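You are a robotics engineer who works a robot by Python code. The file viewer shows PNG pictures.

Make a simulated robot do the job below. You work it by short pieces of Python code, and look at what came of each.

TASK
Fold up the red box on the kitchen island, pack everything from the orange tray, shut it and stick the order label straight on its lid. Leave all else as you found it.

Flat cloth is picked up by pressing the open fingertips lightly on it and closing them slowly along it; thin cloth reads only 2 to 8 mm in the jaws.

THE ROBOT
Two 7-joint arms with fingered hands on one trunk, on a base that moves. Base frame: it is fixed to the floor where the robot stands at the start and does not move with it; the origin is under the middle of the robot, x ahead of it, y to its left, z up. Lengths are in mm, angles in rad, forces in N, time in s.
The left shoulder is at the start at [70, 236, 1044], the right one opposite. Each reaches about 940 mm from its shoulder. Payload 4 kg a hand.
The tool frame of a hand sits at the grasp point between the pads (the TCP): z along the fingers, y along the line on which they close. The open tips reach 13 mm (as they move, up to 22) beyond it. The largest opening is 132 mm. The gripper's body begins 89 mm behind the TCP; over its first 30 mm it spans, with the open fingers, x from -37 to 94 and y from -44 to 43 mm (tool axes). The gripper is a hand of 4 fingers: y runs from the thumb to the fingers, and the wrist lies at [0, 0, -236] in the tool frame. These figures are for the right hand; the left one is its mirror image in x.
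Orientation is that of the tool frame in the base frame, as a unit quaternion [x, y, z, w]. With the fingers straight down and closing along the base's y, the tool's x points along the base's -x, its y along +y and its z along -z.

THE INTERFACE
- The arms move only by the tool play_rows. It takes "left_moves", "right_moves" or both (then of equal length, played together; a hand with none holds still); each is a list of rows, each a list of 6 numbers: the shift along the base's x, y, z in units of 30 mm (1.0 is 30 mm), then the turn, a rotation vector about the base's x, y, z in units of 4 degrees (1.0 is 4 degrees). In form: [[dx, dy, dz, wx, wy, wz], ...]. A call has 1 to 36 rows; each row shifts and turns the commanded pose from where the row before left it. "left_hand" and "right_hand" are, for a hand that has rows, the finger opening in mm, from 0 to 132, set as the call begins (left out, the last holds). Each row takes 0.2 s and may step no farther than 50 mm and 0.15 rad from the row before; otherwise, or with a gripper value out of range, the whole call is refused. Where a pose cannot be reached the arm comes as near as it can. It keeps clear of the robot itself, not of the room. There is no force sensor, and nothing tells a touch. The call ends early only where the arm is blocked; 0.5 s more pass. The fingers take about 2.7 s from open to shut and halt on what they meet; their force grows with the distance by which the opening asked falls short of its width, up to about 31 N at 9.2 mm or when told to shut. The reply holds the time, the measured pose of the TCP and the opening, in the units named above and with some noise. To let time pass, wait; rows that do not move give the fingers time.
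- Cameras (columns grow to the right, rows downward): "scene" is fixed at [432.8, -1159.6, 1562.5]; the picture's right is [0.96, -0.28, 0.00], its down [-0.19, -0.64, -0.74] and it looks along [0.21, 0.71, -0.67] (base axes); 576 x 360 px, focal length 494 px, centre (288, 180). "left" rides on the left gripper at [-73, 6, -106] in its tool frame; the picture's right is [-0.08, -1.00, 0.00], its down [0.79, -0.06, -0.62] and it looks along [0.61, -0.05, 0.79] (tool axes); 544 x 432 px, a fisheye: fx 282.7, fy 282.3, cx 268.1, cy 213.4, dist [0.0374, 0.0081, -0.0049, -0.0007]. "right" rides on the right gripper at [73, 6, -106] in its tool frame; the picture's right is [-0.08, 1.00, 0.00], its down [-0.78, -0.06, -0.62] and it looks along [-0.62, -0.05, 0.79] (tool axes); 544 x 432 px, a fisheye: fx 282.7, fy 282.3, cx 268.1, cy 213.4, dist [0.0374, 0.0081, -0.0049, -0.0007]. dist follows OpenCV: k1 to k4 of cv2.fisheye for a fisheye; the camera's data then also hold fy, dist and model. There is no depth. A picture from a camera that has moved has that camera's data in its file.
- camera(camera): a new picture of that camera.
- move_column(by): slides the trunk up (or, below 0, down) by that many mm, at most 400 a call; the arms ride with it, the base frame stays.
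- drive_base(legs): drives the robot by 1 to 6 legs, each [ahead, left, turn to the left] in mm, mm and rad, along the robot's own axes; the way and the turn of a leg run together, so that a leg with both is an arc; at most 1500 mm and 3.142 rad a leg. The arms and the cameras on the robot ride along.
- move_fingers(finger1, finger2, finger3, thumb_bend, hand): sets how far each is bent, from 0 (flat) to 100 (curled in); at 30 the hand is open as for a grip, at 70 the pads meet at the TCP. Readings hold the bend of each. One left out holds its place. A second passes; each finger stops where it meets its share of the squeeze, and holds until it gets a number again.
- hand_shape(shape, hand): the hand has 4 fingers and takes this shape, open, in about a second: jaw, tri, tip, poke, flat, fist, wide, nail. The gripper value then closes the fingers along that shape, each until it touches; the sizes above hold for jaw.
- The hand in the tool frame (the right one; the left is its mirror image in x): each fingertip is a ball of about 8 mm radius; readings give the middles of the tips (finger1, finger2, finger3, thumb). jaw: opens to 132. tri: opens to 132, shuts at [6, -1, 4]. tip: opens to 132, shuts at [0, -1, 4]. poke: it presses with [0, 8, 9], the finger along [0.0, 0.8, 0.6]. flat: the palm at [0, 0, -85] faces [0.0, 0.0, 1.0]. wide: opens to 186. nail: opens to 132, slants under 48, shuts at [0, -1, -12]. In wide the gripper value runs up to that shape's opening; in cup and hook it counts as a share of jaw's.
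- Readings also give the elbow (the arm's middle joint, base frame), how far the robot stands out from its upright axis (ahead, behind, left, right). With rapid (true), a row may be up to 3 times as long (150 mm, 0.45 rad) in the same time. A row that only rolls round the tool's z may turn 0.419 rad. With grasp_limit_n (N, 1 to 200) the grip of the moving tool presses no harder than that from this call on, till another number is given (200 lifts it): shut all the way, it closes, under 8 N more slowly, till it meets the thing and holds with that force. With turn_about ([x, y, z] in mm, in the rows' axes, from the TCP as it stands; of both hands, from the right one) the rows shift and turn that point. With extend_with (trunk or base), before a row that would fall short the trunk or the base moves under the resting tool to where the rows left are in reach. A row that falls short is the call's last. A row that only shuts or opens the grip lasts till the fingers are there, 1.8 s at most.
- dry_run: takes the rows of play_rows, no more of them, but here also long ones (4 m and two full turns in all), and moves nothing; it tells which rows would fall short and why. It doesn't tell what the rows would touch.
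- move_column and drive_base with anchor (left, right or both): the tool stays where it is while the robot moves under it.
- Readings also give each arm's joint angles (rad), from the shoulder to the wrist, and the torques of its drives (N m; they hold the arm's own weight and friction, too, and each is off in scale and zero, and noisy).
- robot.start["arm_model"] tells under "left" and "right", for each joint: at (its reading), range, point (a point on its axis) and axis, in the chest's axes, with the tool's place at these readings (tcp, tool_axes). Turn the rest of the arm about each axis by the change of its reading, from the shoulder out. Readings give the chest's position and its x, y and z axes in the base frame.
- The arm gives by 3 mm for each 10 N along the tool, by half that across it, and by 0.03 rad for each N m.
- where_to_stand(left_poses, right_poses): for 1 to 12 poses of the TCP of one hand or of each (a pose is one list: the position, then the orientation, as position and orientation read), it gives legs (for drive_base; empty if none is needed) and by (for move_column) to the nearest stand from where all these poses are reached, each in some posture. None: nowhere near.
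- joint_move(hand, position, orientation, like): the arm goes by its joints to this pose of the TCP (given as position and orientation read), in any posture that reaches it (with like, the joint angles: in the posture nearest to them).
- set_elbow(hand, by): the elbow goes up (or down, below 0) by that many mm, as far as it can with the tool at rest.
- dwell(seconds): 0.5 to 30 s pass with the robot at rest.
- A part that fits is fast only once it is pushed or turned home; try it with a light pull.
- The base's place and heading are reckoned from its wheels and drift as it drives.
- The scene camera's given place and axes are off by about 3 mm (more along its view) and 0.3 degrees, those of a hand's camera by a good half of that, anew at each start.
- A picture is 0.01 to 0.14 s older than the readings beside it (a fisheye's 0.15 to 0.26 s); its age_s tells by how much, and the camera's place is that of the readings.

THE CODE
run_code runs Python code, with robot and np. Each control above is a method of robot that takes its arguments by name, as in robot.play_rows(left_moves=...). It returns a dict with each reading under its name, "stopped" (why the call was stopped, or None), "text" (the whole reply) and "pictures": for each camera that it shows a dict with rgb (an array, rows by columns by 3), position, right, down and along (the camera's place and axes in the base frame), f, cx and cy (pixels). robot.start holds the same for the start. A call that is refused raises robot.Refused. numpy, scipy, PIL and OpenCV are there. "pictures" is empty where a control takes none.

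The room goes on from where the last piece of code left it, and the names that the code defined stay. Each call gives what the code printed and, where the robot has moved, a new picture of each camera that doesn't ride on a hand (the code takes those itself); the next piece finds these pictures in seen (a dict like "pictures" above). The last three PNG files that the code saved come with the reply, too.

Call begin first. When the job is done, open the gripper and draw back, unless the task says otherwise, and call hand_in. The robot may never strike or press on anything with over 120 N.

Request:
begin()

```text
The code runs in /workdir/runs/start0.
time_s: 0.0
left_position: [484.5, -3.5, 1058.3]
left_orientation: [0.001, 1.0, 0.001, 0.0]
left_grip_width: 131.8
left_shape: jaw
left_bend: [30.0, 30.0, 30.0, 30.0]
left_fingertips: [[-24.1, 74.6, 5.7], [-0.3, 73.9, 5.0], [22.6, 74.2, 5.7], [-0.5, -75.6, 4.6]]
left_joint angles: [2.552, 0.023, -2.009, 1.377, -1.461, 1.028, -1.96]
left_joint torques: [15.61, 6.28, 3.21, -6.57, -0.15, -0.38, 0.12]
left_elbow: [273.2, 214.1, 1325.9]
right_position: [427.2, -487.6, 1058.4]
right_orientation: [0.0, 1.0, 0.001, -0.001]
right_grip_width: 132.0
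right_shape: jaw
right_bend: [30.0, 30.0, 30.0, 30.0]
right_fingertips: [[23.0, 74.0, 4.4], [0.3, 74.8, 4.4], [-23.2, 74.3, 5.2], [-0.1, -75.0, 3.5]]
right_joint angles: [-0.105, 2.559, 0.086, 1.573, -1.463, 0.977, 0.162]
right_joint torques: [10.96, 9.7, 6.42, -6.11, -0.13, 0.08, 0.01]
right_elbow: [130.0, -427.5, 1332.6]
trunk travel left (down, up): [-523.0, 417.0]
robot x, y, heading: [-0.1, 1.8, -0.001]
stands out: [586.0, 288.0, 303.0, 575.0]
chest position: [2.4, -2.3, 1042.7]
chest axes: [[1.0, 0.0, -0.0028], [0.0, 1.0, 0.0016], [0.0028, -0.0016, 1.0]]
at 0 s; pictures: scene
```

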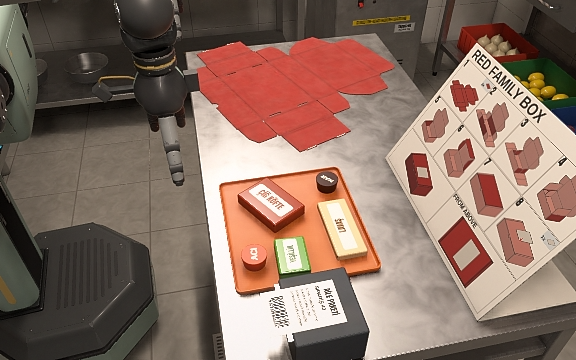

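```python
from PIL import Image
import json
print({k:v for k,v in robot.start.items() if k not in('pictures','text')})
def save(p,name,s=2):
    im=Image.fromarray(p['rgb']); im=im.resize((im.width*s,im.height*s),Image.LANCZOS); im.save(name)
for c in ['scene','left','right']:
    r=robot.camera(camera=c)
    p=r['pictures'][c]
    print({k:v for k,v in p.items() if k!='rgb'})
    save(p,c+'.png',3 if c=='scene' else 2)
```

```text
{'stopped': None, 'time_s': 0.0, 'left_position': [484.5, -3.5, 1058.3], 'left_orientation': [0.001, 1.0, 0.001, 0.0], 'left_grip_width': 131.8, 'left_shape': 'jaw', 'left_bend': [30.0, 30.0, 30.0, 30.0], 'left_fingertips': [[-24.1, 74.6, 5.7], [-0.3, 73.9, 5.0], [22.6, 74.2, 5.7], [-0.5, -75.6, 4.6]], 'left_joint angles': [2.552, 0.023, -2.009, 1.377, -1.461, 1.028, -1.96], 'left_joint torques': [15.61, 6.28, 3.21, -6.57, -0.15, -0.38, 0.12], 'left_elbow': [273.2, 214.1, 1325.9], 'right_position': [427.2, -487.6, 1058.4], 'right_orientation': [0.0, 1.0, 0.001, -0.001], 'right_grip_width': 132.0, 'right_shape': 'jaw', 'right_bend': [30.0, 30.0, 30.0, 30.0], 'right_fingertips': [[23.0, 74.0, 4.4], [0.3, 74.8, 4.4], [-23.2, 74.3, 5.2], [-0.1, -75.0, 3.5]], 'right_joint angles': [-0.105, 2.559, 0.086, 1.573, -1.463, 0.977, 0.162], 'right_joint torques': [10.96, 9.7, 6.42, -6.11, -0.13, 0.08, 0.01], 'right_elbow': [130.0, -427.5, 1332.6], 'trunk travel left (down, up)': [-523.0, 417.0], 'robot x, y, heading': [-0.1, 1.8, -0.001], 'stands out': [586.0, 288.0, 303.0, 575.0], 'chest position': [2.4, -2.3, 1042.7], 'chest axes': [[1.0, 0.0, -0.0028], [0.0, 1.0, 0.0016], [0.0028, -0.0016, 1.0]], 'arm_model': {'left': {'at': [2.5515, 0.02269, -2.00887, 1.37741, -1.46067, 1.02852, -1.95966], 'range': [[-1.15192, 2.96706], [-0.40143, 2.56563], [-2.56563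, 2.56563], [0.03491, 2.51327], [-1.46608, 1.46608], [-2.00713, 2.00713], [-3.00197, 3.00197]], 'point': [[67.1, 163.9, 0.2], [67.1, 237.2, 0.1], [124.8, 239.7, 86.8], [271.0, 217.1, 282.4], [415.9, -24.5, 294.6], [478.3, 0.9, 254.3], [478.5, 0.8, 199.3]], 'axis': [[0.0, -1.0, 0.0016], [-0.8324, 0.0009, 0.5542], [-0.554, -0.024, -0.8322], [0.7485, 0.4233, -0.5105], [-0.4736, -0.1976, -0.8583], [-0.379, 0.9254, -0.0038], [-0.0046, 0.0023, 1.0]], 'slides': [False, False, False, False, False, False, False], 'tcp': [479.3, 0.4, 17.9], 'tool_axes': [[-1.0, 0.0001, -0.0046], [0.0001, 1.0, -0.0023], [0.0046, -0.0023, -1.0]]}, 'right': {'at': [-0.10455, 2.55795, 0.085, 1.57289, -1.46189, 0.97791, 0.16249], 'range': [[-1.15192, 2.96706], [-0.40143, 2.56563], [-2.56563, 2.56563], [0.03491, 2.51327], [-1.46608, 1.46608], [-2.00713, 2.00713], [-3.00197, 3.00197]], 'point': [[67.1, -160.6, 0.7], [67.1, -233.9, 0.8], [75.9, -291.1, 87.4], [127.8, -422.6, 287.8], [409.5, -419.7, 298.1], [420.2, -484.0, 254.4], [420.4, -484.1, 199.4]], 'axis': [[0.0, -1.0, 0.0016], [-0.9948, 0.0002, 0.1015], [0.0847, -0.5497, 0.8311], [-0.0287, 0.8324, 0.5535], [0.0868, -0.5495, 0.8309], [0.9868, 0.1619, 0.004], [0.0044, -0.0022, -1.0]], 'slides': [False, False, False, False, False, False, False], 'tcp': [421.2, -484.5, 18.1], 'tool_axes': [[-1.0, -0.0001, -0.0044], [-0.0001, 1.0, -0.0022], [0.0044, -0.0022, -1.0]]}}}
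{'position': array([  432.8, -1159.6,  1562.5]), 'right': array([ 0.9589, -0.2838,  0.    ]), 'down': array([-0.1901, -0.6421, -0.7427]), 'along': array([ 0.2108,  0.7121, -0.6697]), 'f': 494.5, 'cx': 288.0, 'cy': 180.0, 'age_s': 0.107}
{'position': array([ 557.4,    3.2, 1164.4]), 'right': array([ 0.0768, -0.997 , -0.0015]), 'down': array([-0.7839, -0.0613,  0.618 ]), 'along': array([-0.6162, -0.0463, -0.7863]), 'f': 282.7, 'cx': 268.1, 'cy': 213.4, 'fy': 282.3, 'dist': array([ 0.0374,  0.0081, -0.0049, -0.0007]), 'model': 'fisheye', 'age_s': 0.215}
{'position': array([ 352.7, -483.6, 1165.3]), 'right': array([7.76e-02, 9.97e-01, 7.00e-04]), 'down': array([ 0.7855, -0.0616,  0.6158]), 'along': array([ 0.6139, -0.0471, -0.788 ]), 'f': 282.7, 'cx': 268.1, 'cy': 213.4, 'fy': 282.3, 'dist': array([ 0.0374,  0.0081, -0.0049, -0.0007]), 'model': 'fisheye', 'age_s': 0.184}
at 0 s; pictures: scene.png, left.png, right.png
```

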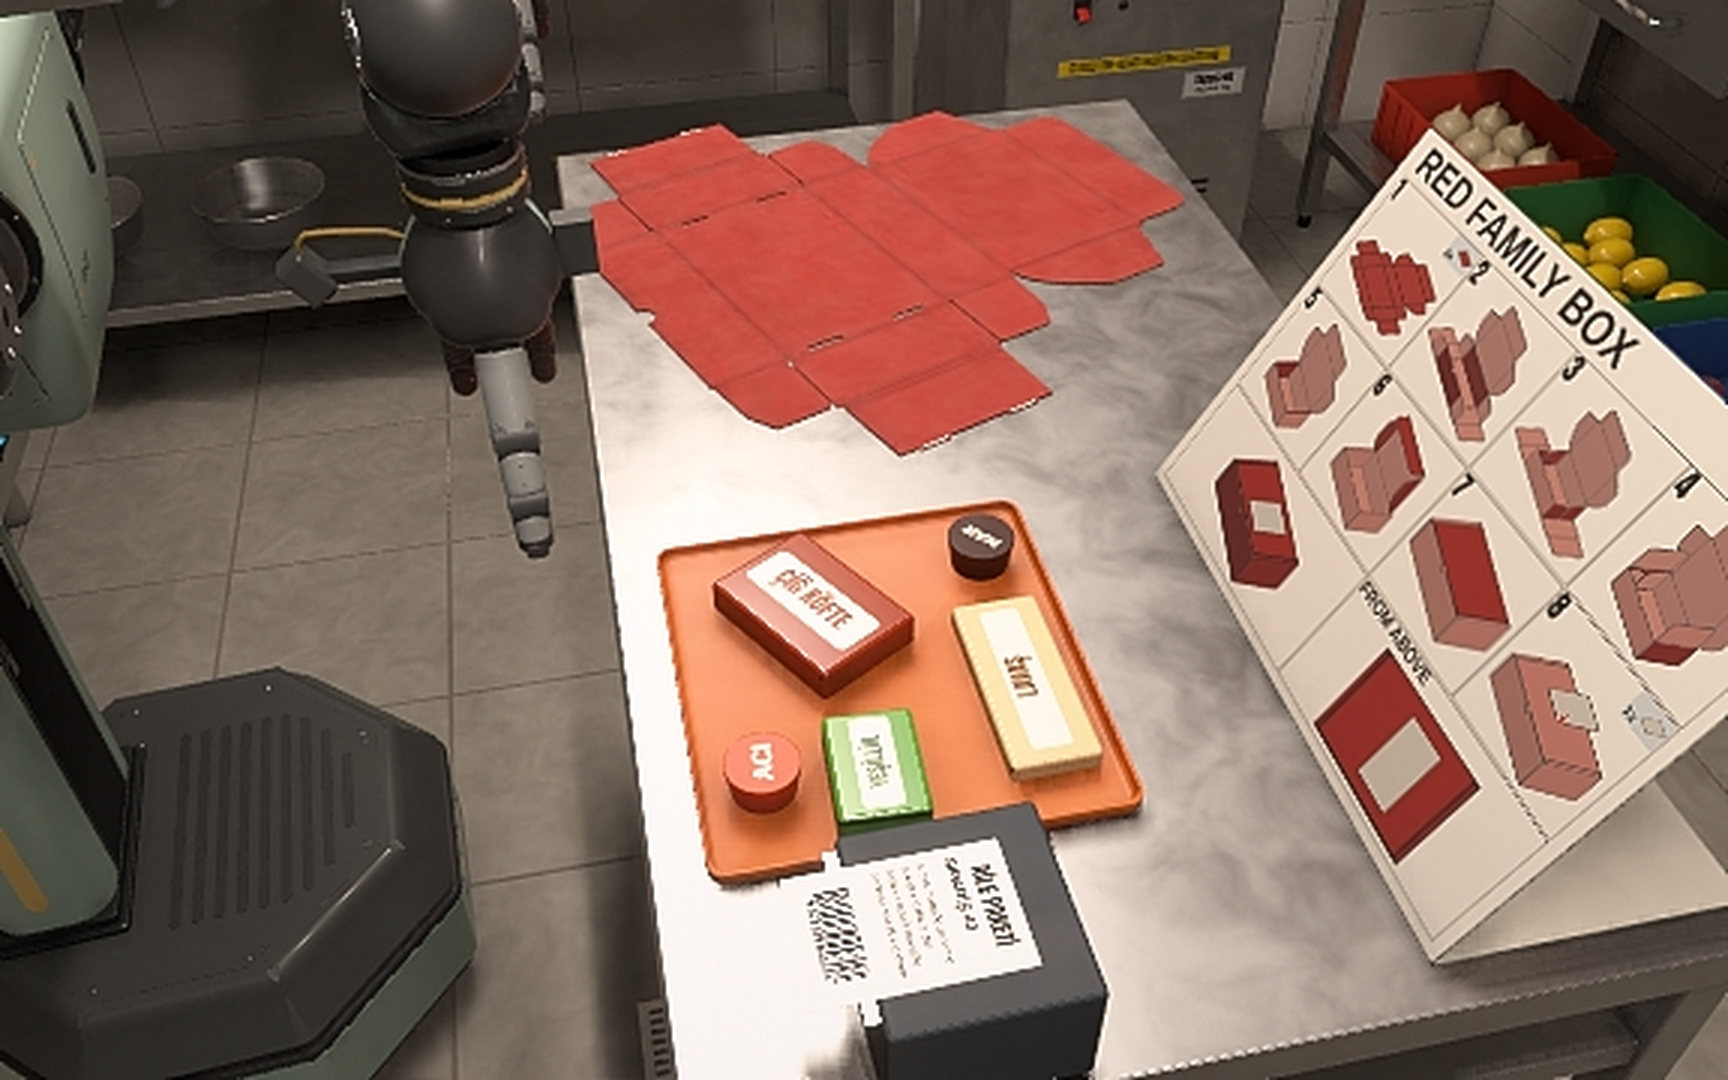

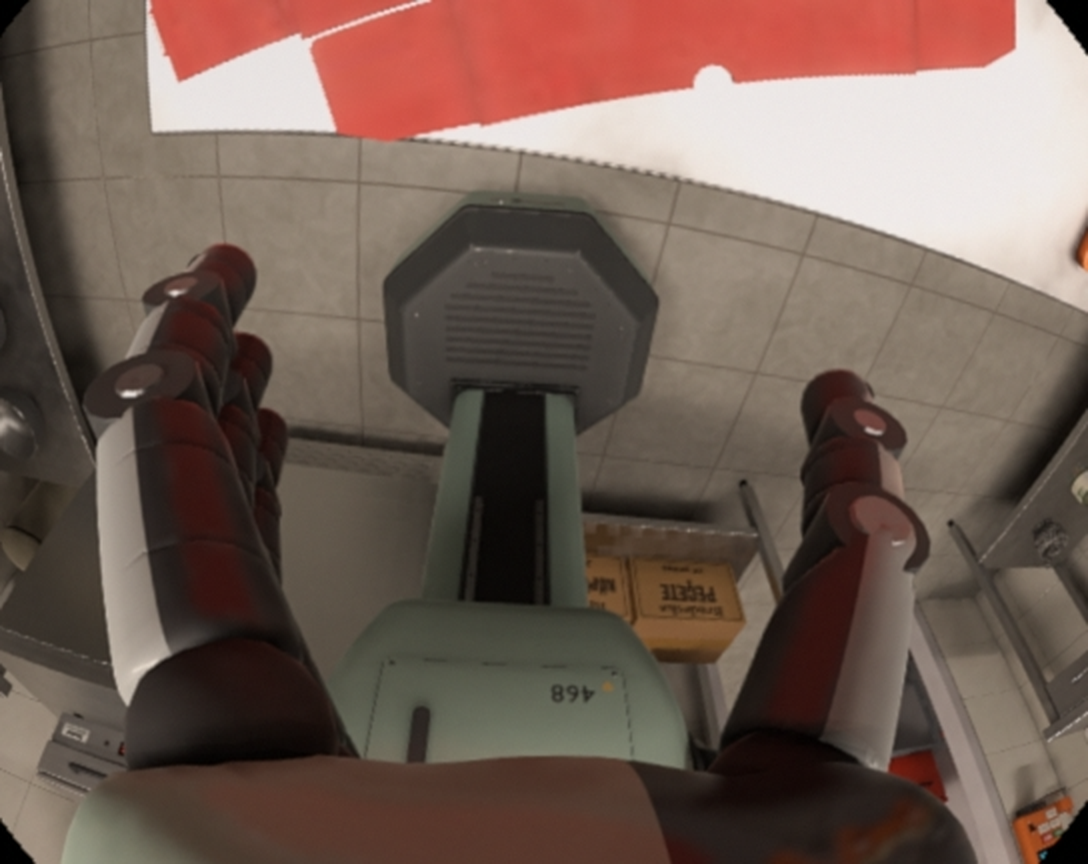

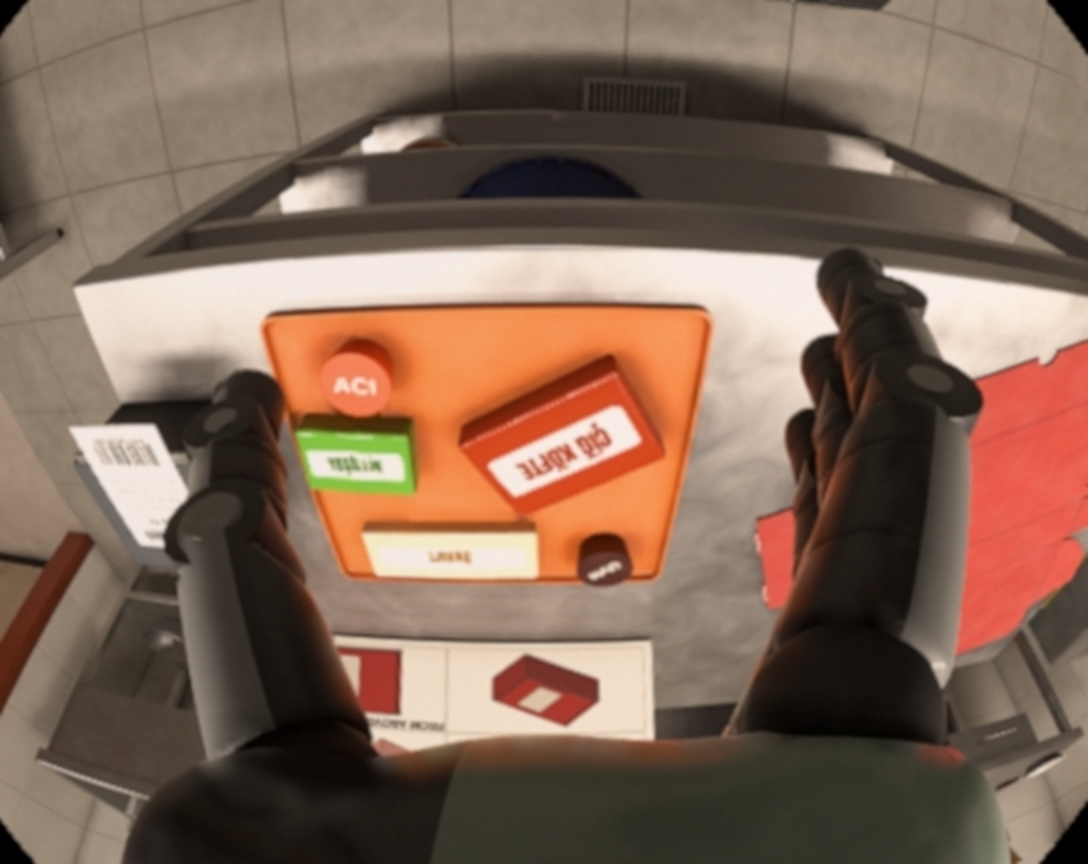

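```python
import cv2
from scipy.spatial.transform import Rotation as Rot
from PIL import ImageDraw
np.set_printoptions(precision=1,suppress=True,linewidth=160)
def ray(p,u,v):
    if p.get('model')=='fisheye':
        K=np.array([[p['f'],0,p['cx']],[0,p['fy'],p['cy']],[0,0,1.]])
        x=(u-p['cx'])/p['f'];y=(v-p['cy'])/p['fy']
        td=np.hypot(x,y); th=td; k=p['dist']
        for _ in range(20):
            th=td/(1+k[0]*th**2+k[1]*th**4+k[2]*th**6+k[3]*th**8)
        s=np.sin(th)/max(td,1e-9)
        d=x*s*p['right']+y*s*p['down']+np.cos(th)*p['along']
    else:
        d=(u-p['cx'])/p['f']*p['right']+(v-p['cy'])/p['f']*p['down']+p['along']
    return np.array(p['position'],float),d/np.linalg.norm(d)
def proj(p,X):
    X=np.atleast_2d(np.array(X,float))-p['position']
    x=X@p['right'];y=X@p['down'];z=X@p['along']
    if p.get('model')=='fisheye':
        r=np.hypot(x,y);th=np.arctan2(r,z);k=p['dist']
        td=th*(1+k[0]*th**2+k[1]*th**4+k[2]*th**6+k[3]*th**8)
        s=td/np.maximum(r,1e-9)
        return np.stack([p['cx']+p['f']*x*s,p['cy']+p['fy']*y*s],1)
    return np.stack([p['cx']+p['f']*x/z,p['cy']+p['f']*y/z],1)
def onz(p,u,v,z):
    o,d=ray(p,u,v); return o+d*(z-o[2])/d[2]
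def tri(*obs):
    A=np.zeros((3,3));b=np.zeros(3);rs=[]
    for p,u,v in obs:
        o,d=ray(p,u,v);M=np.eye(3)-np.outer(d,d);A+=M;b+=M@o;rs.append((o,M))
    X=np.linalg.solve(A,b)
    return X,[round(float(np.linalg.norm(M@(X-o))),1) for o,M in rs]
def cam(c): return robot.camera(camera=c)['pictures'][c]
S0=cam('scene');L0=cam('left');R0=cam('right')
def px(u,v,s): return ((u+0.5)/s-0.5,(v+0.5)/s-0.5)
for a,b in [((660,552),(708,310)),((716,884),(266,316)),((1010,502),(660,580)),((902,455),(757,519)),((1052,394),(768,609))]:
    print(tri((S0,*px(*a,3)),(R0,*px(*b,2))))
for a,b in [((648,316),(712,76)),((560,157),(152,131)),((591,162),(180,81)),((778,429),(1016,48))]:
    print(tri((S0,*px(*a,3)),(L0,*px(*b,2))))
```

```text
(array([ 509.6, -389.8,  863.4]), [3.3, 3.3])
(array([ 489.4, -666.5,  860.3]), [2.3, 2.3])
(array([ 765.7, -406.1,  865.5]), [1.4, 1.4])
(array([ 709.8, -322. ,  854.3]), [0.9, 0.9])
(array([ 848.2, -282.8,  857.3]), [1.0, 1.0])
(array([555.5, -86.4, 860.2]), [2.6, 2.6])
(array([522. , 221.8, 859.7]), [3.7, 3.7])
(array([549.1, 196.7, 862.3]), [3.9, 3.9])
(array([ 624.3, -272.1,  861.5]), [1.5, 1.5])
at 0 s; pictures: none, as the robot has not moved
```

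```python
ST={'r':robot.start}
CMD={h:[np.array(robot.start[h+'_position'],float),Rot.from_quat(robot.start[h+'_orientation'])] for h in('left','right')}
def upd(r):
    ST['r']=r
    if r.get('stopped'): print('STOPPED:',r['stopped'])
    return r
def pose(h): r=ST['r']; return np.array(r[h+'_position'],float),Rot.from_quat(r[h+'_orientation'])
def sync(h=None):
    for k in ([h] if h else ['left','right']): CMD[k]=list(pose(k))
def fr(z,y):
    z=np.array(z,float);z/=np.linalg.norm(z);y=np.array(y,float);y-=z*(y@z);y/=np.linalg.norm(y)
    return Rot.from_matrix(np.stack([np.cross(y,z),y,z],1))
def nrows(a,b,step,rs):
    return max(1,int(np.ceil(max(np.linalg.norm(b[0]-a[0])/step,(b[1]*a[1].inv()).magnitude()/rs)-1e-6)))
def seg(a,b,n):
    d=(b[0]-a[0])/n/30; w=np.degrees((b[1]*a[1].inv()).as_rotvec())/n/4
    return [[float(x) for x in (*d,*w)] for _ in range(n)]
def mkrows(L,R,step,rs):
    W={'left':L,'right':R}; W={k:v for k,v in W.items() if v is not None}
    m=max(len(v) for v in W.values()); rows={k:[] for k in W}; cur={k:CMD[k] for k in W}
    for i in range(m):
        tg={}
        for k,v in W.items():
            w=v[min(i,len(v)-1)]
            tg[k]=[cur[k][0] if w[0] is None else np.array(w[0],float),cur[k][1] if w[1] is None else w[1]]
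        n=max(nrows(cur[k],tg[k],step,rs) for k in W)
        for k in W: rows[k]+=seg(cur[k],tg[k],n); cur[k]=tg[k]
    return rows,cur
def st(hs=('left','right')):
    r=ST['r']
    for h in hs:
        p,q=pose(h); M=q.as_matrix()
        print(h,'pos',p,'err',p-CMD[h][0],'rerr',np.degrees((q*CMD[h][1].inv()).as_rotvec()),'z',np.round(M[:,2],2).tolist(),'y',np.round(M[:,1],2).tolist(),'w',r[h+'_grip_width'],r[h+'_shape'],'q',np.round(r[h+'_joint angles'],2).tolist())
def go(L=None,R=None,step=35,rs=0.12,lh=None,rh=None,quiet=False,**kw):
    if isinstance(L,tuple):L=[L]
    if isinstance(R,tuple):R=[R]
    rows,cur=mkrows(L,R,step,rs); n=len(next(iter(rows.values())))
    ok=True
    for i in range(0,n,36):
        a={k+'_moves':v[i:i+36] for k,v in rows.items()}
        if lh is not None:a['left_hand']=lh
        if rh is not None:a['right_hand']=rh
        r=upd(robot.play_rows(**a,**kw))
        if r.get('stopped'): ok=False;print(r['text'][:600]);break
    if ok:
        for k in cur: CMD[k]=cur[k]
    else:
        for k in cur: sync(k)
    if not quiet: st(list(cur))
    return ok
def dry(L=None,R=None):
    if isinstance(L,tuple):L=[L]
    if isinstance(R,tuple):R=[R]
    rows,cur=mkrows(L,R,60,0.25)
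    r=robot.dry_run(**{k+'_moves':v for k,v in rows.items()}); print(r['text'][:900]); return r
def shot(c,s=2,name=None,rot=False):
    p=cam(c); im=Image.fromarray(p['rgb']); im=im.resize((im.width*s,im.height*s),Image.LANCZOS)
    if rot: im=im.rotate(180)
    im.save((name or c)+'.png'); return p
DOWN=fr([0,0,-1],[0,1,0])
q=fr([0.35,0,-1],[0,1,0])
r=dry(R=([660,-560,1200],q))
```

```text
right hand would fall short: row 1, 2, 3, 4, 5 (row 1: joint 2, 5 at its end (1 is at the shoulder); short by 39.0 mm and 0.035 rad; the last pose is in reach with the trunk moved by 150.0 mm; with extend_with the robot looks for a place from which the rows are in reach)
right fingertips at the last pose, as now bent (base frame): [[639.0, -485.0, 1188.0], [661.0, -485.0, 1195.0], [682.0, -485.0, 1203.0], [660.0, -634.0, 1197.0]]
at 0 s; pictures: scene
```

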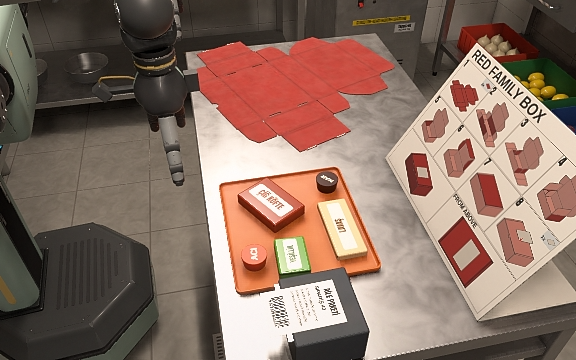

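```python
r=upd(robot.move_column(by=200)); sync(); st()
print(r['chest position'])
q=fr([0.35,0,-1],[0,1,0])
r=dry(R=([660,-560,1200],q))
for pt in [(1160,478),(1437,962),(1430,128)]:
    print(onz(S0,*px(*pt,3),858))
```

```text
left pos [ 486.6   -3.5 1258.3] err [0. 0. 0.] rerr [0. 0. 0.] z [0.0, 0.0, -1.0] y [0.0, 1.0, 0.0] w 131.8 jaw q [2.55, 0.02, -2.01, 1.38, -1.46, 1.03, -1.96]
right pos [ 428.6 -487.2 1255.8] err [0. 0. 0.] rerr [0. 0. 0.] z [-0.0, 0.0, -1.0] y [0.0, 1.0, 0.0] w 132.0 jaw q [-0.1, 2.56, 0.09, 1.57, -1.46, 0.98, 0.16]
[4.1, -2.4, 1244.2]
every row is in reach
right fingertips at the last pose, as now bent (base frame): [[638.0, -486.0, 1190.0], [659.0, -486.0, 1198.0], [681.0, -486.0, 1205.0], [659.0, -635.0, 1199.0]]
[ 884.9 -405.7  858. ]
[ 854.1 -823.2  858. ]
[1389.9   31.6  858. ]
at 3 s; pictures: scene
```

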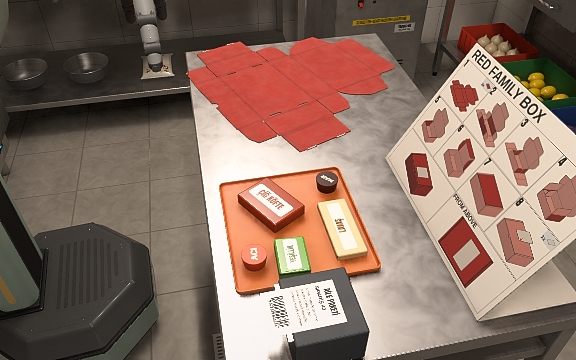

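```python
q=fr([0.5,0,-1],[0,1,0])
go(R=([740,-610,1130],q))
P=shot('right',3,rot=True)
```

```text
right pos [ 736.8 -609.  1133. ] err [-3.2  1.   3. ] rerr [-0.1 -0.1 -0. ] z [0.45, -0.0, -0.89] y [0.0, 1.0, -0.0] w 132.0 jaw q [-1.0, 2.49, 0.32, 0.63, -0.66, 0.92, 0.4]
at 6 s; pictures: scene, right.png
```

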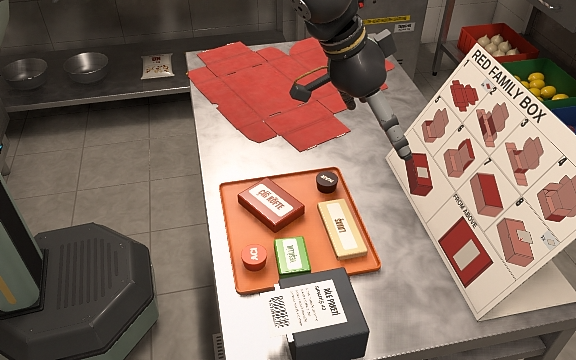

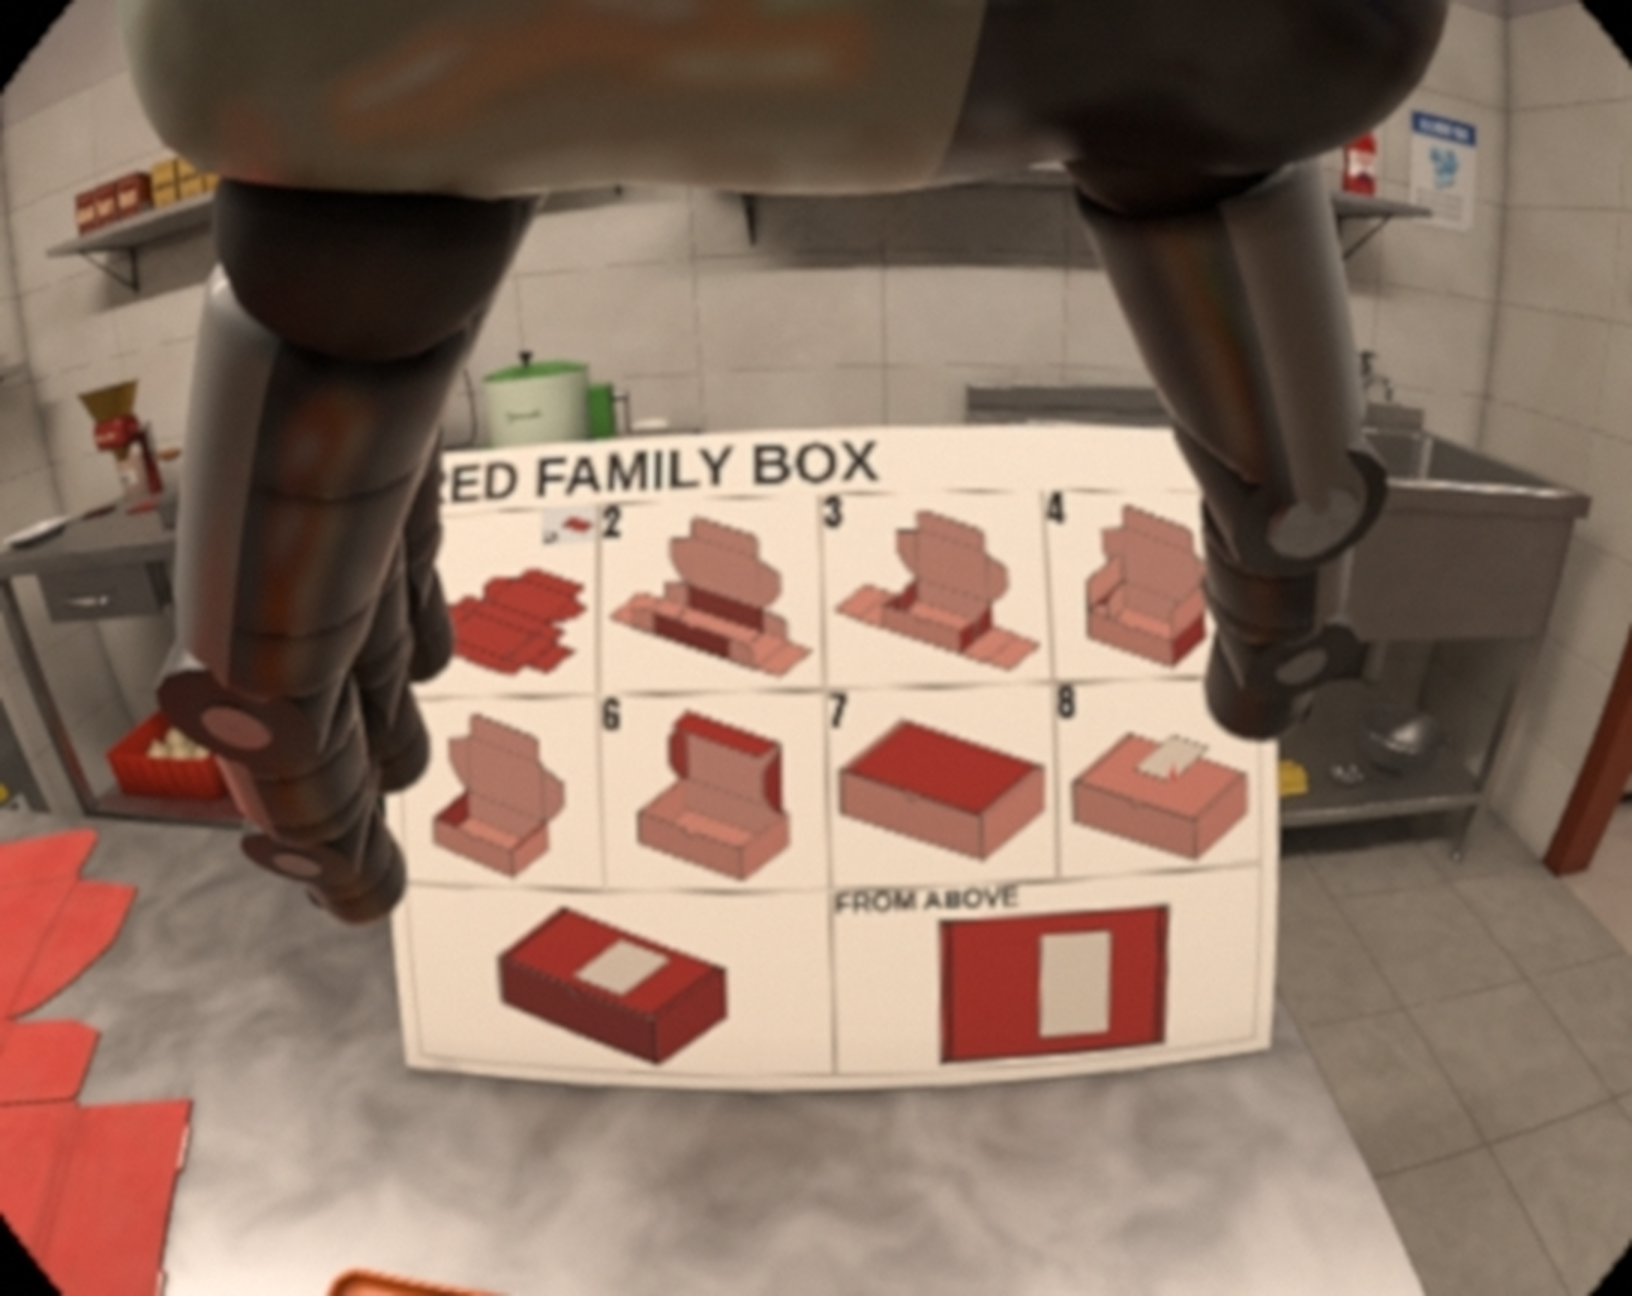

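```python
def rectify(p,o,ex,ey,w,h,res):
    # image of plane o+u*ex+v*ey, u in 0..w, v in 0..h mm, res px per mm
    U,V=np.meshgrid(np.arange(int(w*res))/res,np.arange(int(h*res))/res)
    X=np.array(o,float)+U.reshape(-1,1)*np.array(ex)+V.reshape(-1,1)*np.array(ey)
    uv=proj(p,X).astype(np.float32)
    return cv2.remap(p['rgb'],uv[:,0].reshape(U.shape),uv[:,1].reshape(U.shape),cv2.INTER_CUBIC)
def unrot(u,v,s): return (543-((u+0.5)/s-0.5),431-((v+0.5)/s-0.5))
A=tri((S0,*px(1160,478,3)),(P,*unrot(408,1066,3)));B=tri((S0,*px(1437,962,3)),(P,*unrot(1272,1046,3)));
C=tri((S0,*px(1622,360,3)),(P,*unrot(856,478,3)))
print(A,B,C)
A=A[0];B=B[0];C=C[0]
ex=(B-A)/np.linalg.norm(B-A); up=(C-A)-ex*((C-A)@ex); up/=np.linalg.norm(up); print(ex,np.round(up,3))
CARD=(A,ex,up)
```

```text
(array([ 897.1, -384.3,  837.2]), [1.0, 1.0]) (array([ 847.3, -827.3,  865.3]), [2.1, 2.1]) (array([1011.2, -642.7, 1101.6]), [2.1, 2.1])
[-0.1 -1.   0.1] [ 0.5 -0.   0.9]
at 6 s; pictures: none, as the robot has not moved
```

```python
upd(robot.hand_shape(shape='wide',hand='right'))
q=fr([0.45,0,-1],[0,1,0])
r=dry(R=([830,-520,1120],q))
r=dry(R=([800,-690,1120],q))
```

```text
right hand would fall short: row 1, 2, 3 (row 1: joint 2 at its end (1 is at the shoulder); short by 15.0 mm and 0.0 rad; no clear posture reaches the last pose from here; it does with the base 100.0 mm ahead and 0.0 to the left; it does with the tool turned by [0.0, -0.524, 0.0] rad about the base axes; with extend_with the robot looks for a place from which the rows are in reach)
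right fingertips at the last pose, as now bent (base frame): [[802.0, -420.0, 1124.0], [823.0, -420.0, 1133.0], [844.0, -420.0, 1143.0], [821.0, -621.0, 1137.0]]
right hand would fall short: row 1, 2 (row 1: joint 1, 2 at its end (1 is at the shoulder); short by 24.0 mm and 0.017 rad; no clear posture reaches the last pose from here; it does with the base 200.0 mm ahead and 0.0 to the left; with extend_with the robot looks for a place from which the rows are in reach)
right fingertips at the last pose, as now bent (base frame): [[772.0, -590.0, 1124.0], [793.0, -590.0, 1133.0], [814.0, -590.0, 1143.0], [791.0, -791.0, 1137.0]]
at 7 s; pictures: scene
```

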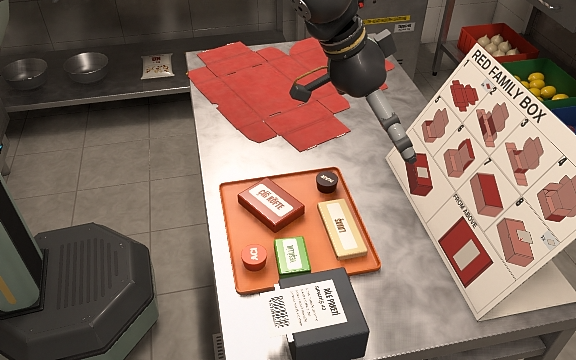

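```python
from scipy.optimize import least_squares
AM=robot.start['arm_model']
def fk(h,qj,chest=None,pts=False):
    m=AM[h]; Rm=np.eye(3); t=np.zeros(3); Pp=[]
    for i in range(7):
        a=np.array(m['axis'][i]);a/=np.linalg.norm(a);p=np.array(m['point'][i])
        Pp.append(Rm@p+t)
        Ri=Rot.from_rotvec(a*(qj[i]-m['at'][i])).as_matrix()
        t=t+Rm@(p-Ri@p); Rm=Rm@Ri
    P=Rm@np.array(m['tcp'])+t; T=Rm@np.array(m['tool_axes']).T
    if chest is None: c=np.array(ST['r']['chest position']);Cx=np.array(ST['r']['chest axes']).T
    else: c=np.array(chest[0],float);Cx=chest[1]
    if pts: return np.array([c+Cx@p for p in Pp]+[c+Cx@P])
    return c+Cx@P,Rot.from_matrix(Cx@T)
for h in('left','right'):
    p,q_=fk(h,ST['r'][h+'_joint angles']);print(p,pose(h)[0],(q_*pose(h)[1].inv()).magnitude())
def ik(h,P,Q,q0=None,chest=None,mar=0.05,w=0.3):
    rg=np.array(AM[h]['range']); lo=rg[:,0]+mar;hi=rg[:,1]-mar
    if q0 is None:q0=np.array(ST['r'][h+'_joint angles'])
    q0=np.clip(q0,lo+1e-3,hi-1e-3)
    def f(x):
        p,q=fk(h,x,chest); return np.r_[p-P,200*(q*Q.inv()).as_rotvec(),w*(x-q0)]
    s=least_squares(f,q0,bounds=(lo,hi),max_nfev=60)
    return s.x,np.linalg.norm(s.fun[:6])
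q=fr([0.9,0,-1],[0,1,0])
r=dry(R=([850,-540,1060],q))
r=dry(R=([820,-690,1060],q))
```

```text
[ 482.7   -2.2 1260.2] [ 485.6   -3.5 1259.9] 0.0019043861954296682
[ 735.4 -608.4 1135.3] [ 737.1 -608.9 1132.5] 0.0030332003341226833
right hand would fall short: row 3 (row 3: joint 1, 2 at its end (1 is at the shoulder); short by 14.0 mm and 0.017 rad; another posture of the arm reaches the last pose; with extend_with the robot looks for a place from which the rows are in reach)
right fingertips at the last pose, as now bent (base frame): [[823.0, -440.0, 1056.0], [840.0, -440.0, 1071.0], [857.0, -440.0, 1087.0], [837.0, -641.0, 1075.0]]
right hand would fall short: row 2, 3 (row 2: joint 1 at its end (1 is at the shoulder); short by 37.0 mm and 0.07 rad; no clear posture reaches the last pose from here; it does with the base 71.0 mm ahead and -71.0 to the left; with extend_with the robot looks for a place from which the rows are in reach)
right fingertips at the last pose, as now bent (base frame): [[793.0, -590.0, 1056.0], [810.0, -590.0, 1071.0], [827.0, -590.0, 1087.0], [807.0, -791.0, 1075.0]]
at 7 s; pictures: scene
```

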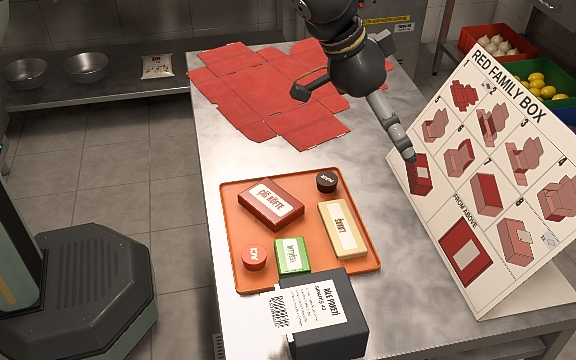

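```python
q=fr([0.7,0,-1],[0,1,0])
go(R=([820,-560,1090],q))
P=shot('right',3,rot=True)
upd(robot.hand_shape(shape='wide',hand='left'))
q=fr([0.6,0,-1],[0,1,0])
r=dry(L=([740,0,1120],q))
```

```text
right pos [ 817.3 -559.2 1091.2] err [-2.7  0.8  1.2] rerr [-0.1 -0.2  0.1] z [0.58, -0.0, -0.82] y [-0.0, 1.0, -0.0] w 186.0 wide q [-1.15, 2.55, 0.38, 0.61, -0.37, 0.75, 0.66]
every row is in reach
left fingertips at the last pose, as now bent (base frame): [[751.0, 103.0, 1143.0], [731.0, 103.0, 1131.0], [712.0, 103.0, 1119.0], [730.0, -100.0, 1134.0]]
at 9 s; pictures: scene, right.png
```

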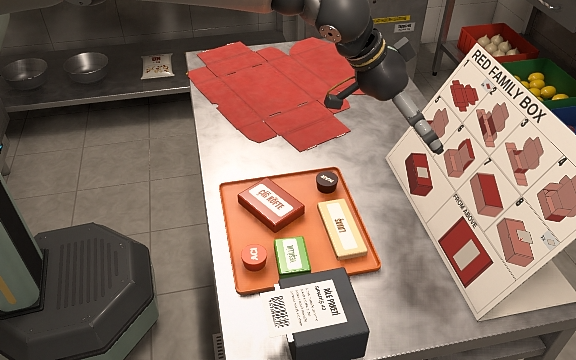

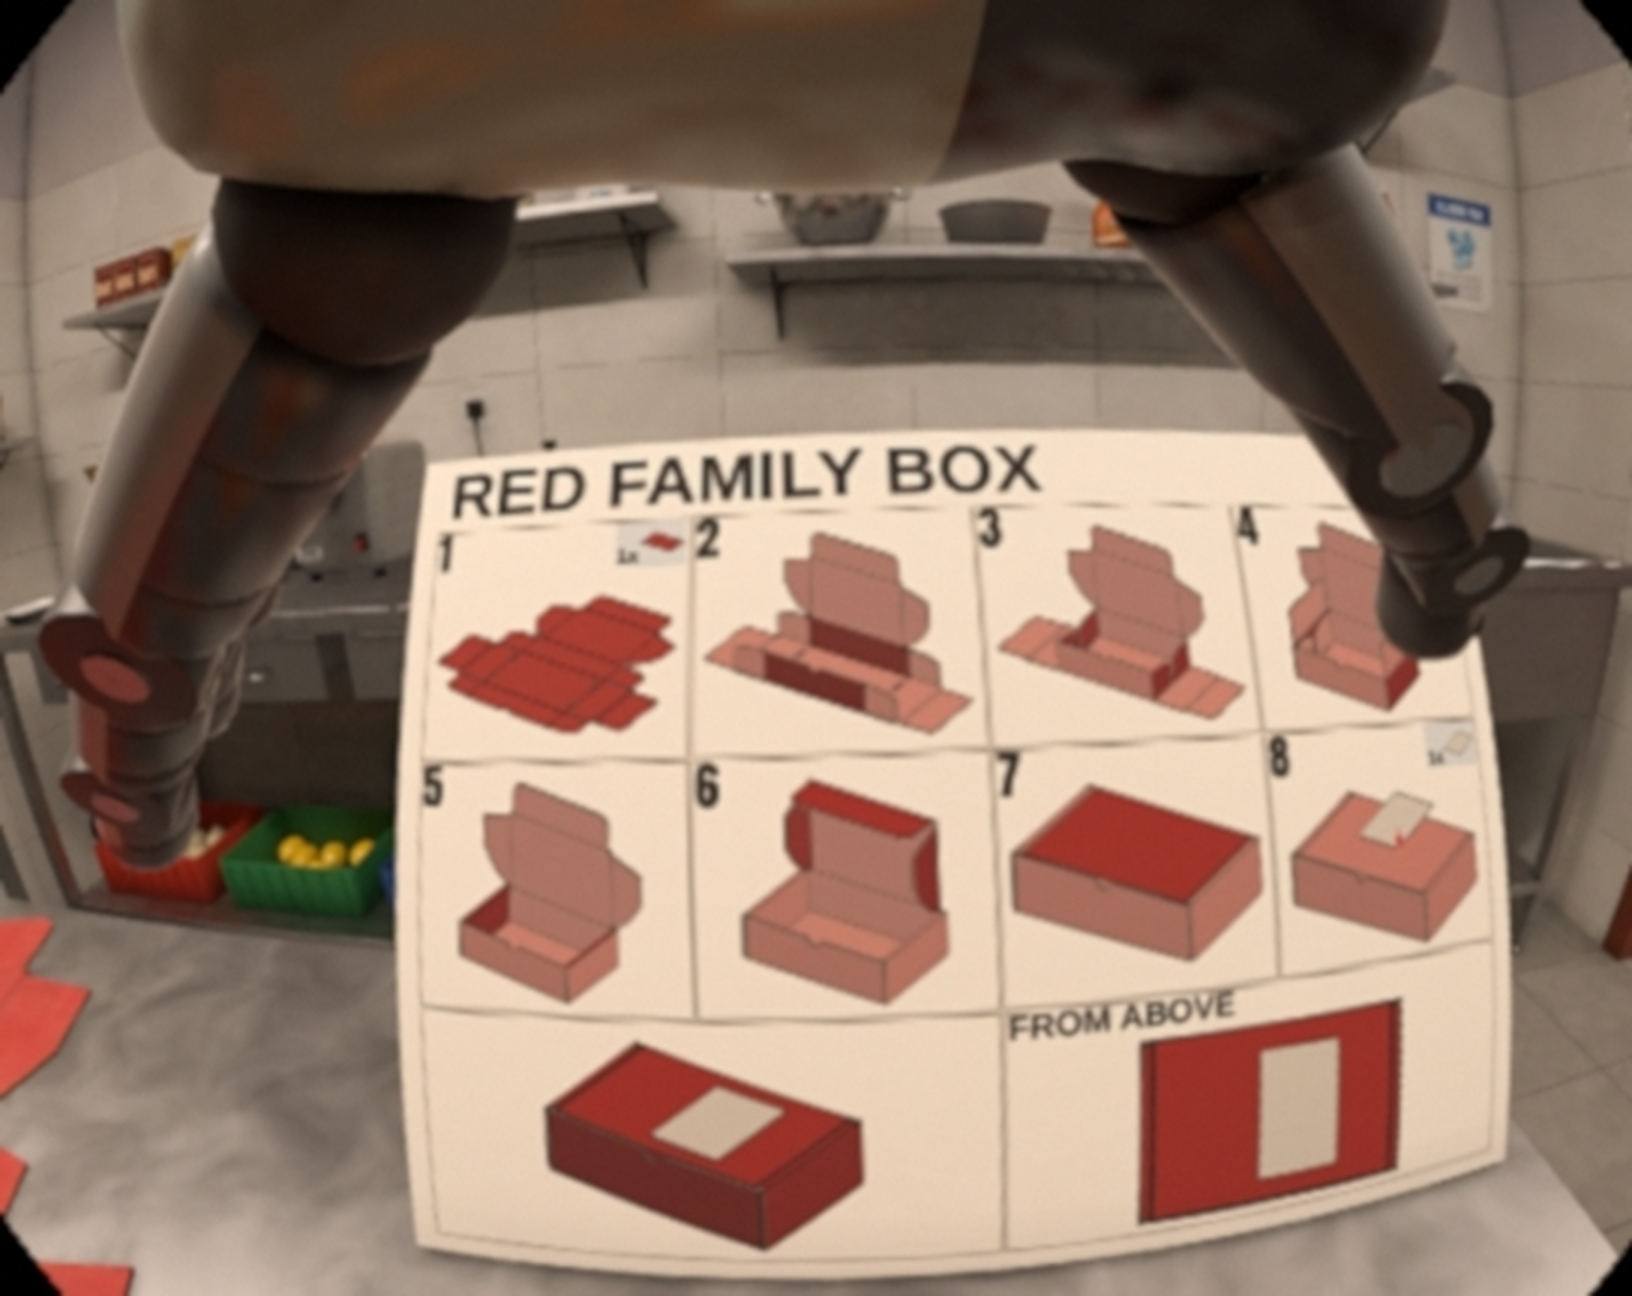

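```python
CARDPIC=P
go(R=([600,-520,1200],fr([0.2,0,-1],[0,1,0])))
go(L=([740,-30,1160],fr([0.6,0,-1],[0,1,0])))
B1=shot('left',2)
def top(p,z,x0=480,x1=1100,y0=-400,y1=300,res=1.6,name='top.png',grid=50,marks=None):
    # picture: up = +x, left = +y
    a=rectify(p,[x1,y1,z],[0,-1,0],[-1,0,0],y1-y0,x1-x0,res)
    im=Image.fromarray(a);d=ImageDraw.Draw(im)
    if grid:
        for x in range(int(np.ceil(x0/grid))*grid,int(x1)+1,grid):
            v=(x1-x)*res; d.line([0,v,12,v],fill=(0,255,255)); d.text((14,v-5),str(x),fill=(0,255,255))
            for y in range(int(np.ceil(y0/grid))*grid,int(y1)+1,grid):
                u=(y1-y)*res; d.line([u-2,v,u+2,v],fill=(0,255,255));d.line([u,v-2,u,v+2],fill=(0,255,255))
        for y in range(int(np.ceil(y0/grid))*grid,int(y1)+1,grid):
            u=(y1-y)*res; d.text((u-8,2),str(y),fill=(0,255,255))
    if marks is not None:
        for pl in marks:
            d.line([((y1-m[1])*res,(x1-m[0])*res) for m in pl],fill=(255,255,0))
    im.save(name); return a
_=top(B1,860)
```

```text
right pos [ 596.2 -519.  1203.4] err [-3.8  1.   3.4] rerr [-0.2 -0.1 -0. ] z [0.2, -0.0, -0.98] y [0.0, 1.0, -0.0] w 186.0 wide q [-0.51, 2.52, 0.23, 1.2, -1.13, 0.87, 0.31]
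left pos [ 737.8  -28.2 1160.1] err [-2.2  1.8  0.1] rerr [-0.1  0.3 -0. ] z [0.51, -0.0, -0.86] y [0.0, 1.0, -0.0] w 185.5 wide q [2.22, -0.13, -2.22, 1.05, -1.02, 0.41, -1.88]
at 15 s; pictures: scene, left.png, top.png
```

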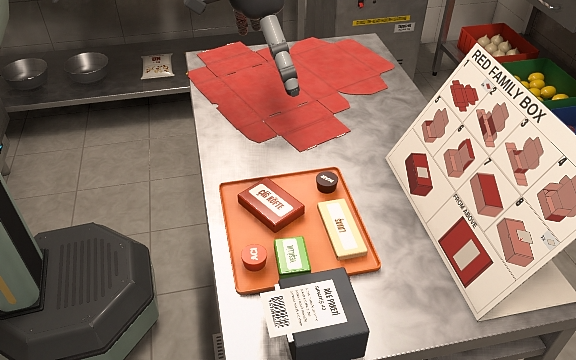

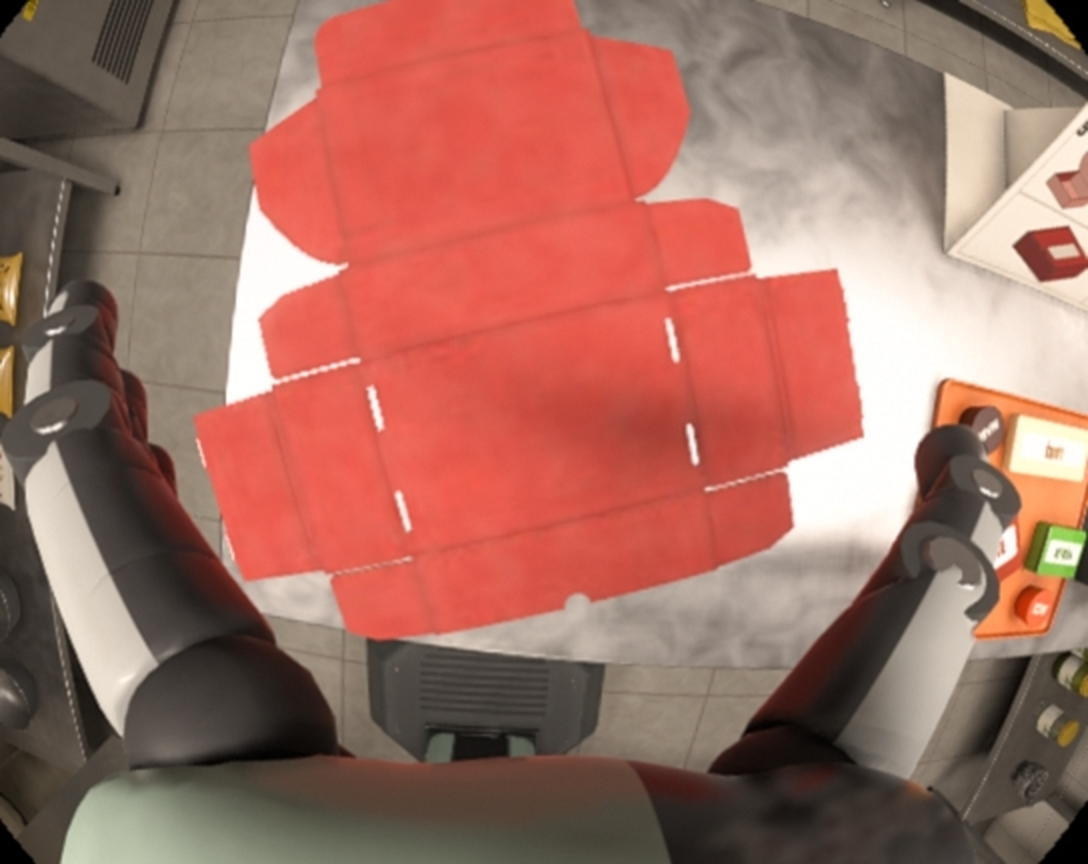

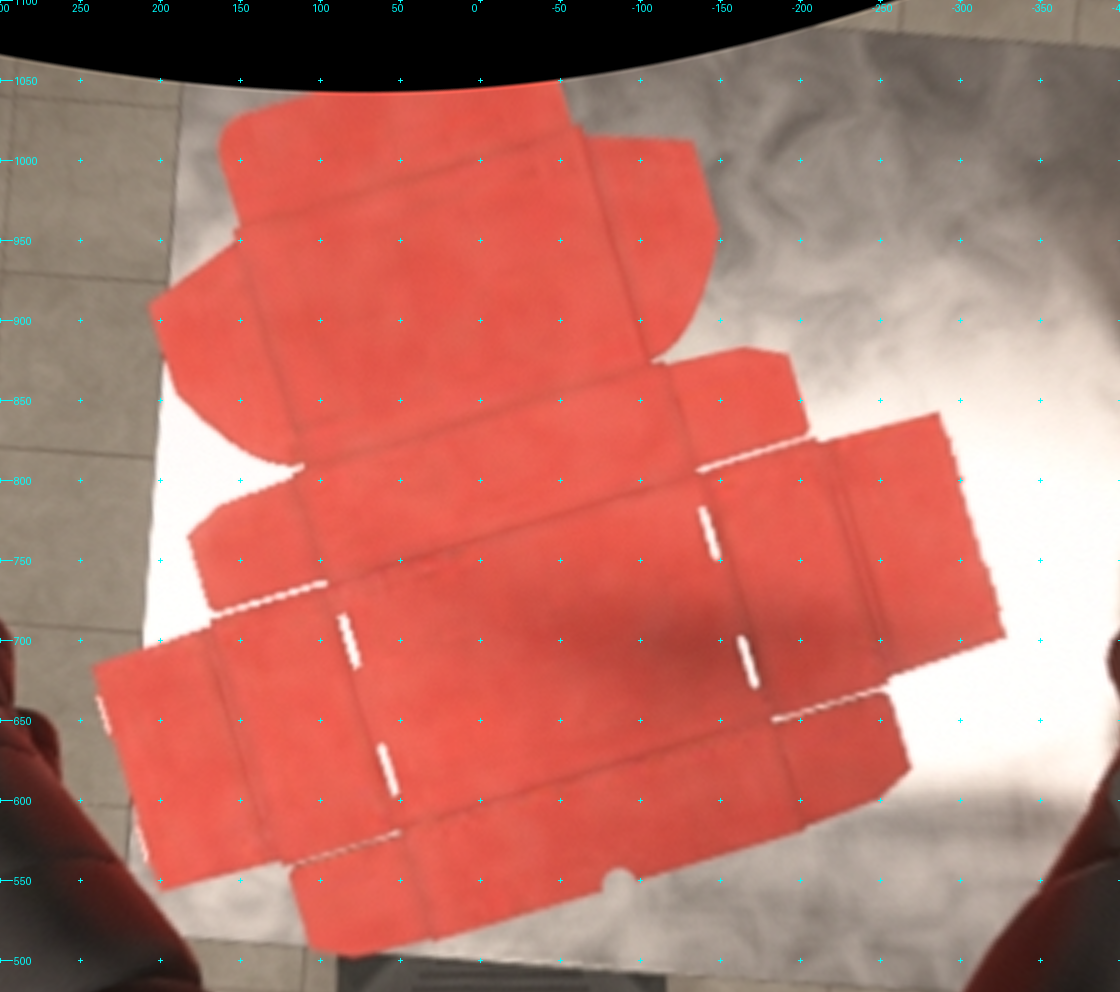

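```python
go(L=([700,-180,1000],fr([0.6,0,-1],[0,1,0])))
B2=shot('left',2,'l2')
go(L=([640,90,1000],fr([0.6,0,-1],[0,1,0])))
B3=shot('left',2,'l3')
```

```text
left pos [ 700.2 -178.   999.9] err [ 0.2  2.  -0.1] rerr [-0.3 -0.1  0.2] z [0.52, -0.0, -0.86] y [-0.0, 1.0, -0.0] w 185.5 wide q [1.33, -0.4, -0.76, 0.62, -1.18, -1.25, -2.74]
left pos [ 683.5 -107.1 1000.8] err [  43.5 -197.1    0.8] rerr [-0.1 -0.1 -0.1] z [0.52, -0.0, -0.86] y [0.0, 1.0, -0.0] w 185.5 wide q [1.06, -0.37, -0.35, 0.97, -1.5, -1.69, -2.72]
at 20 s; pictures: scene, l2.png, l3.png
```

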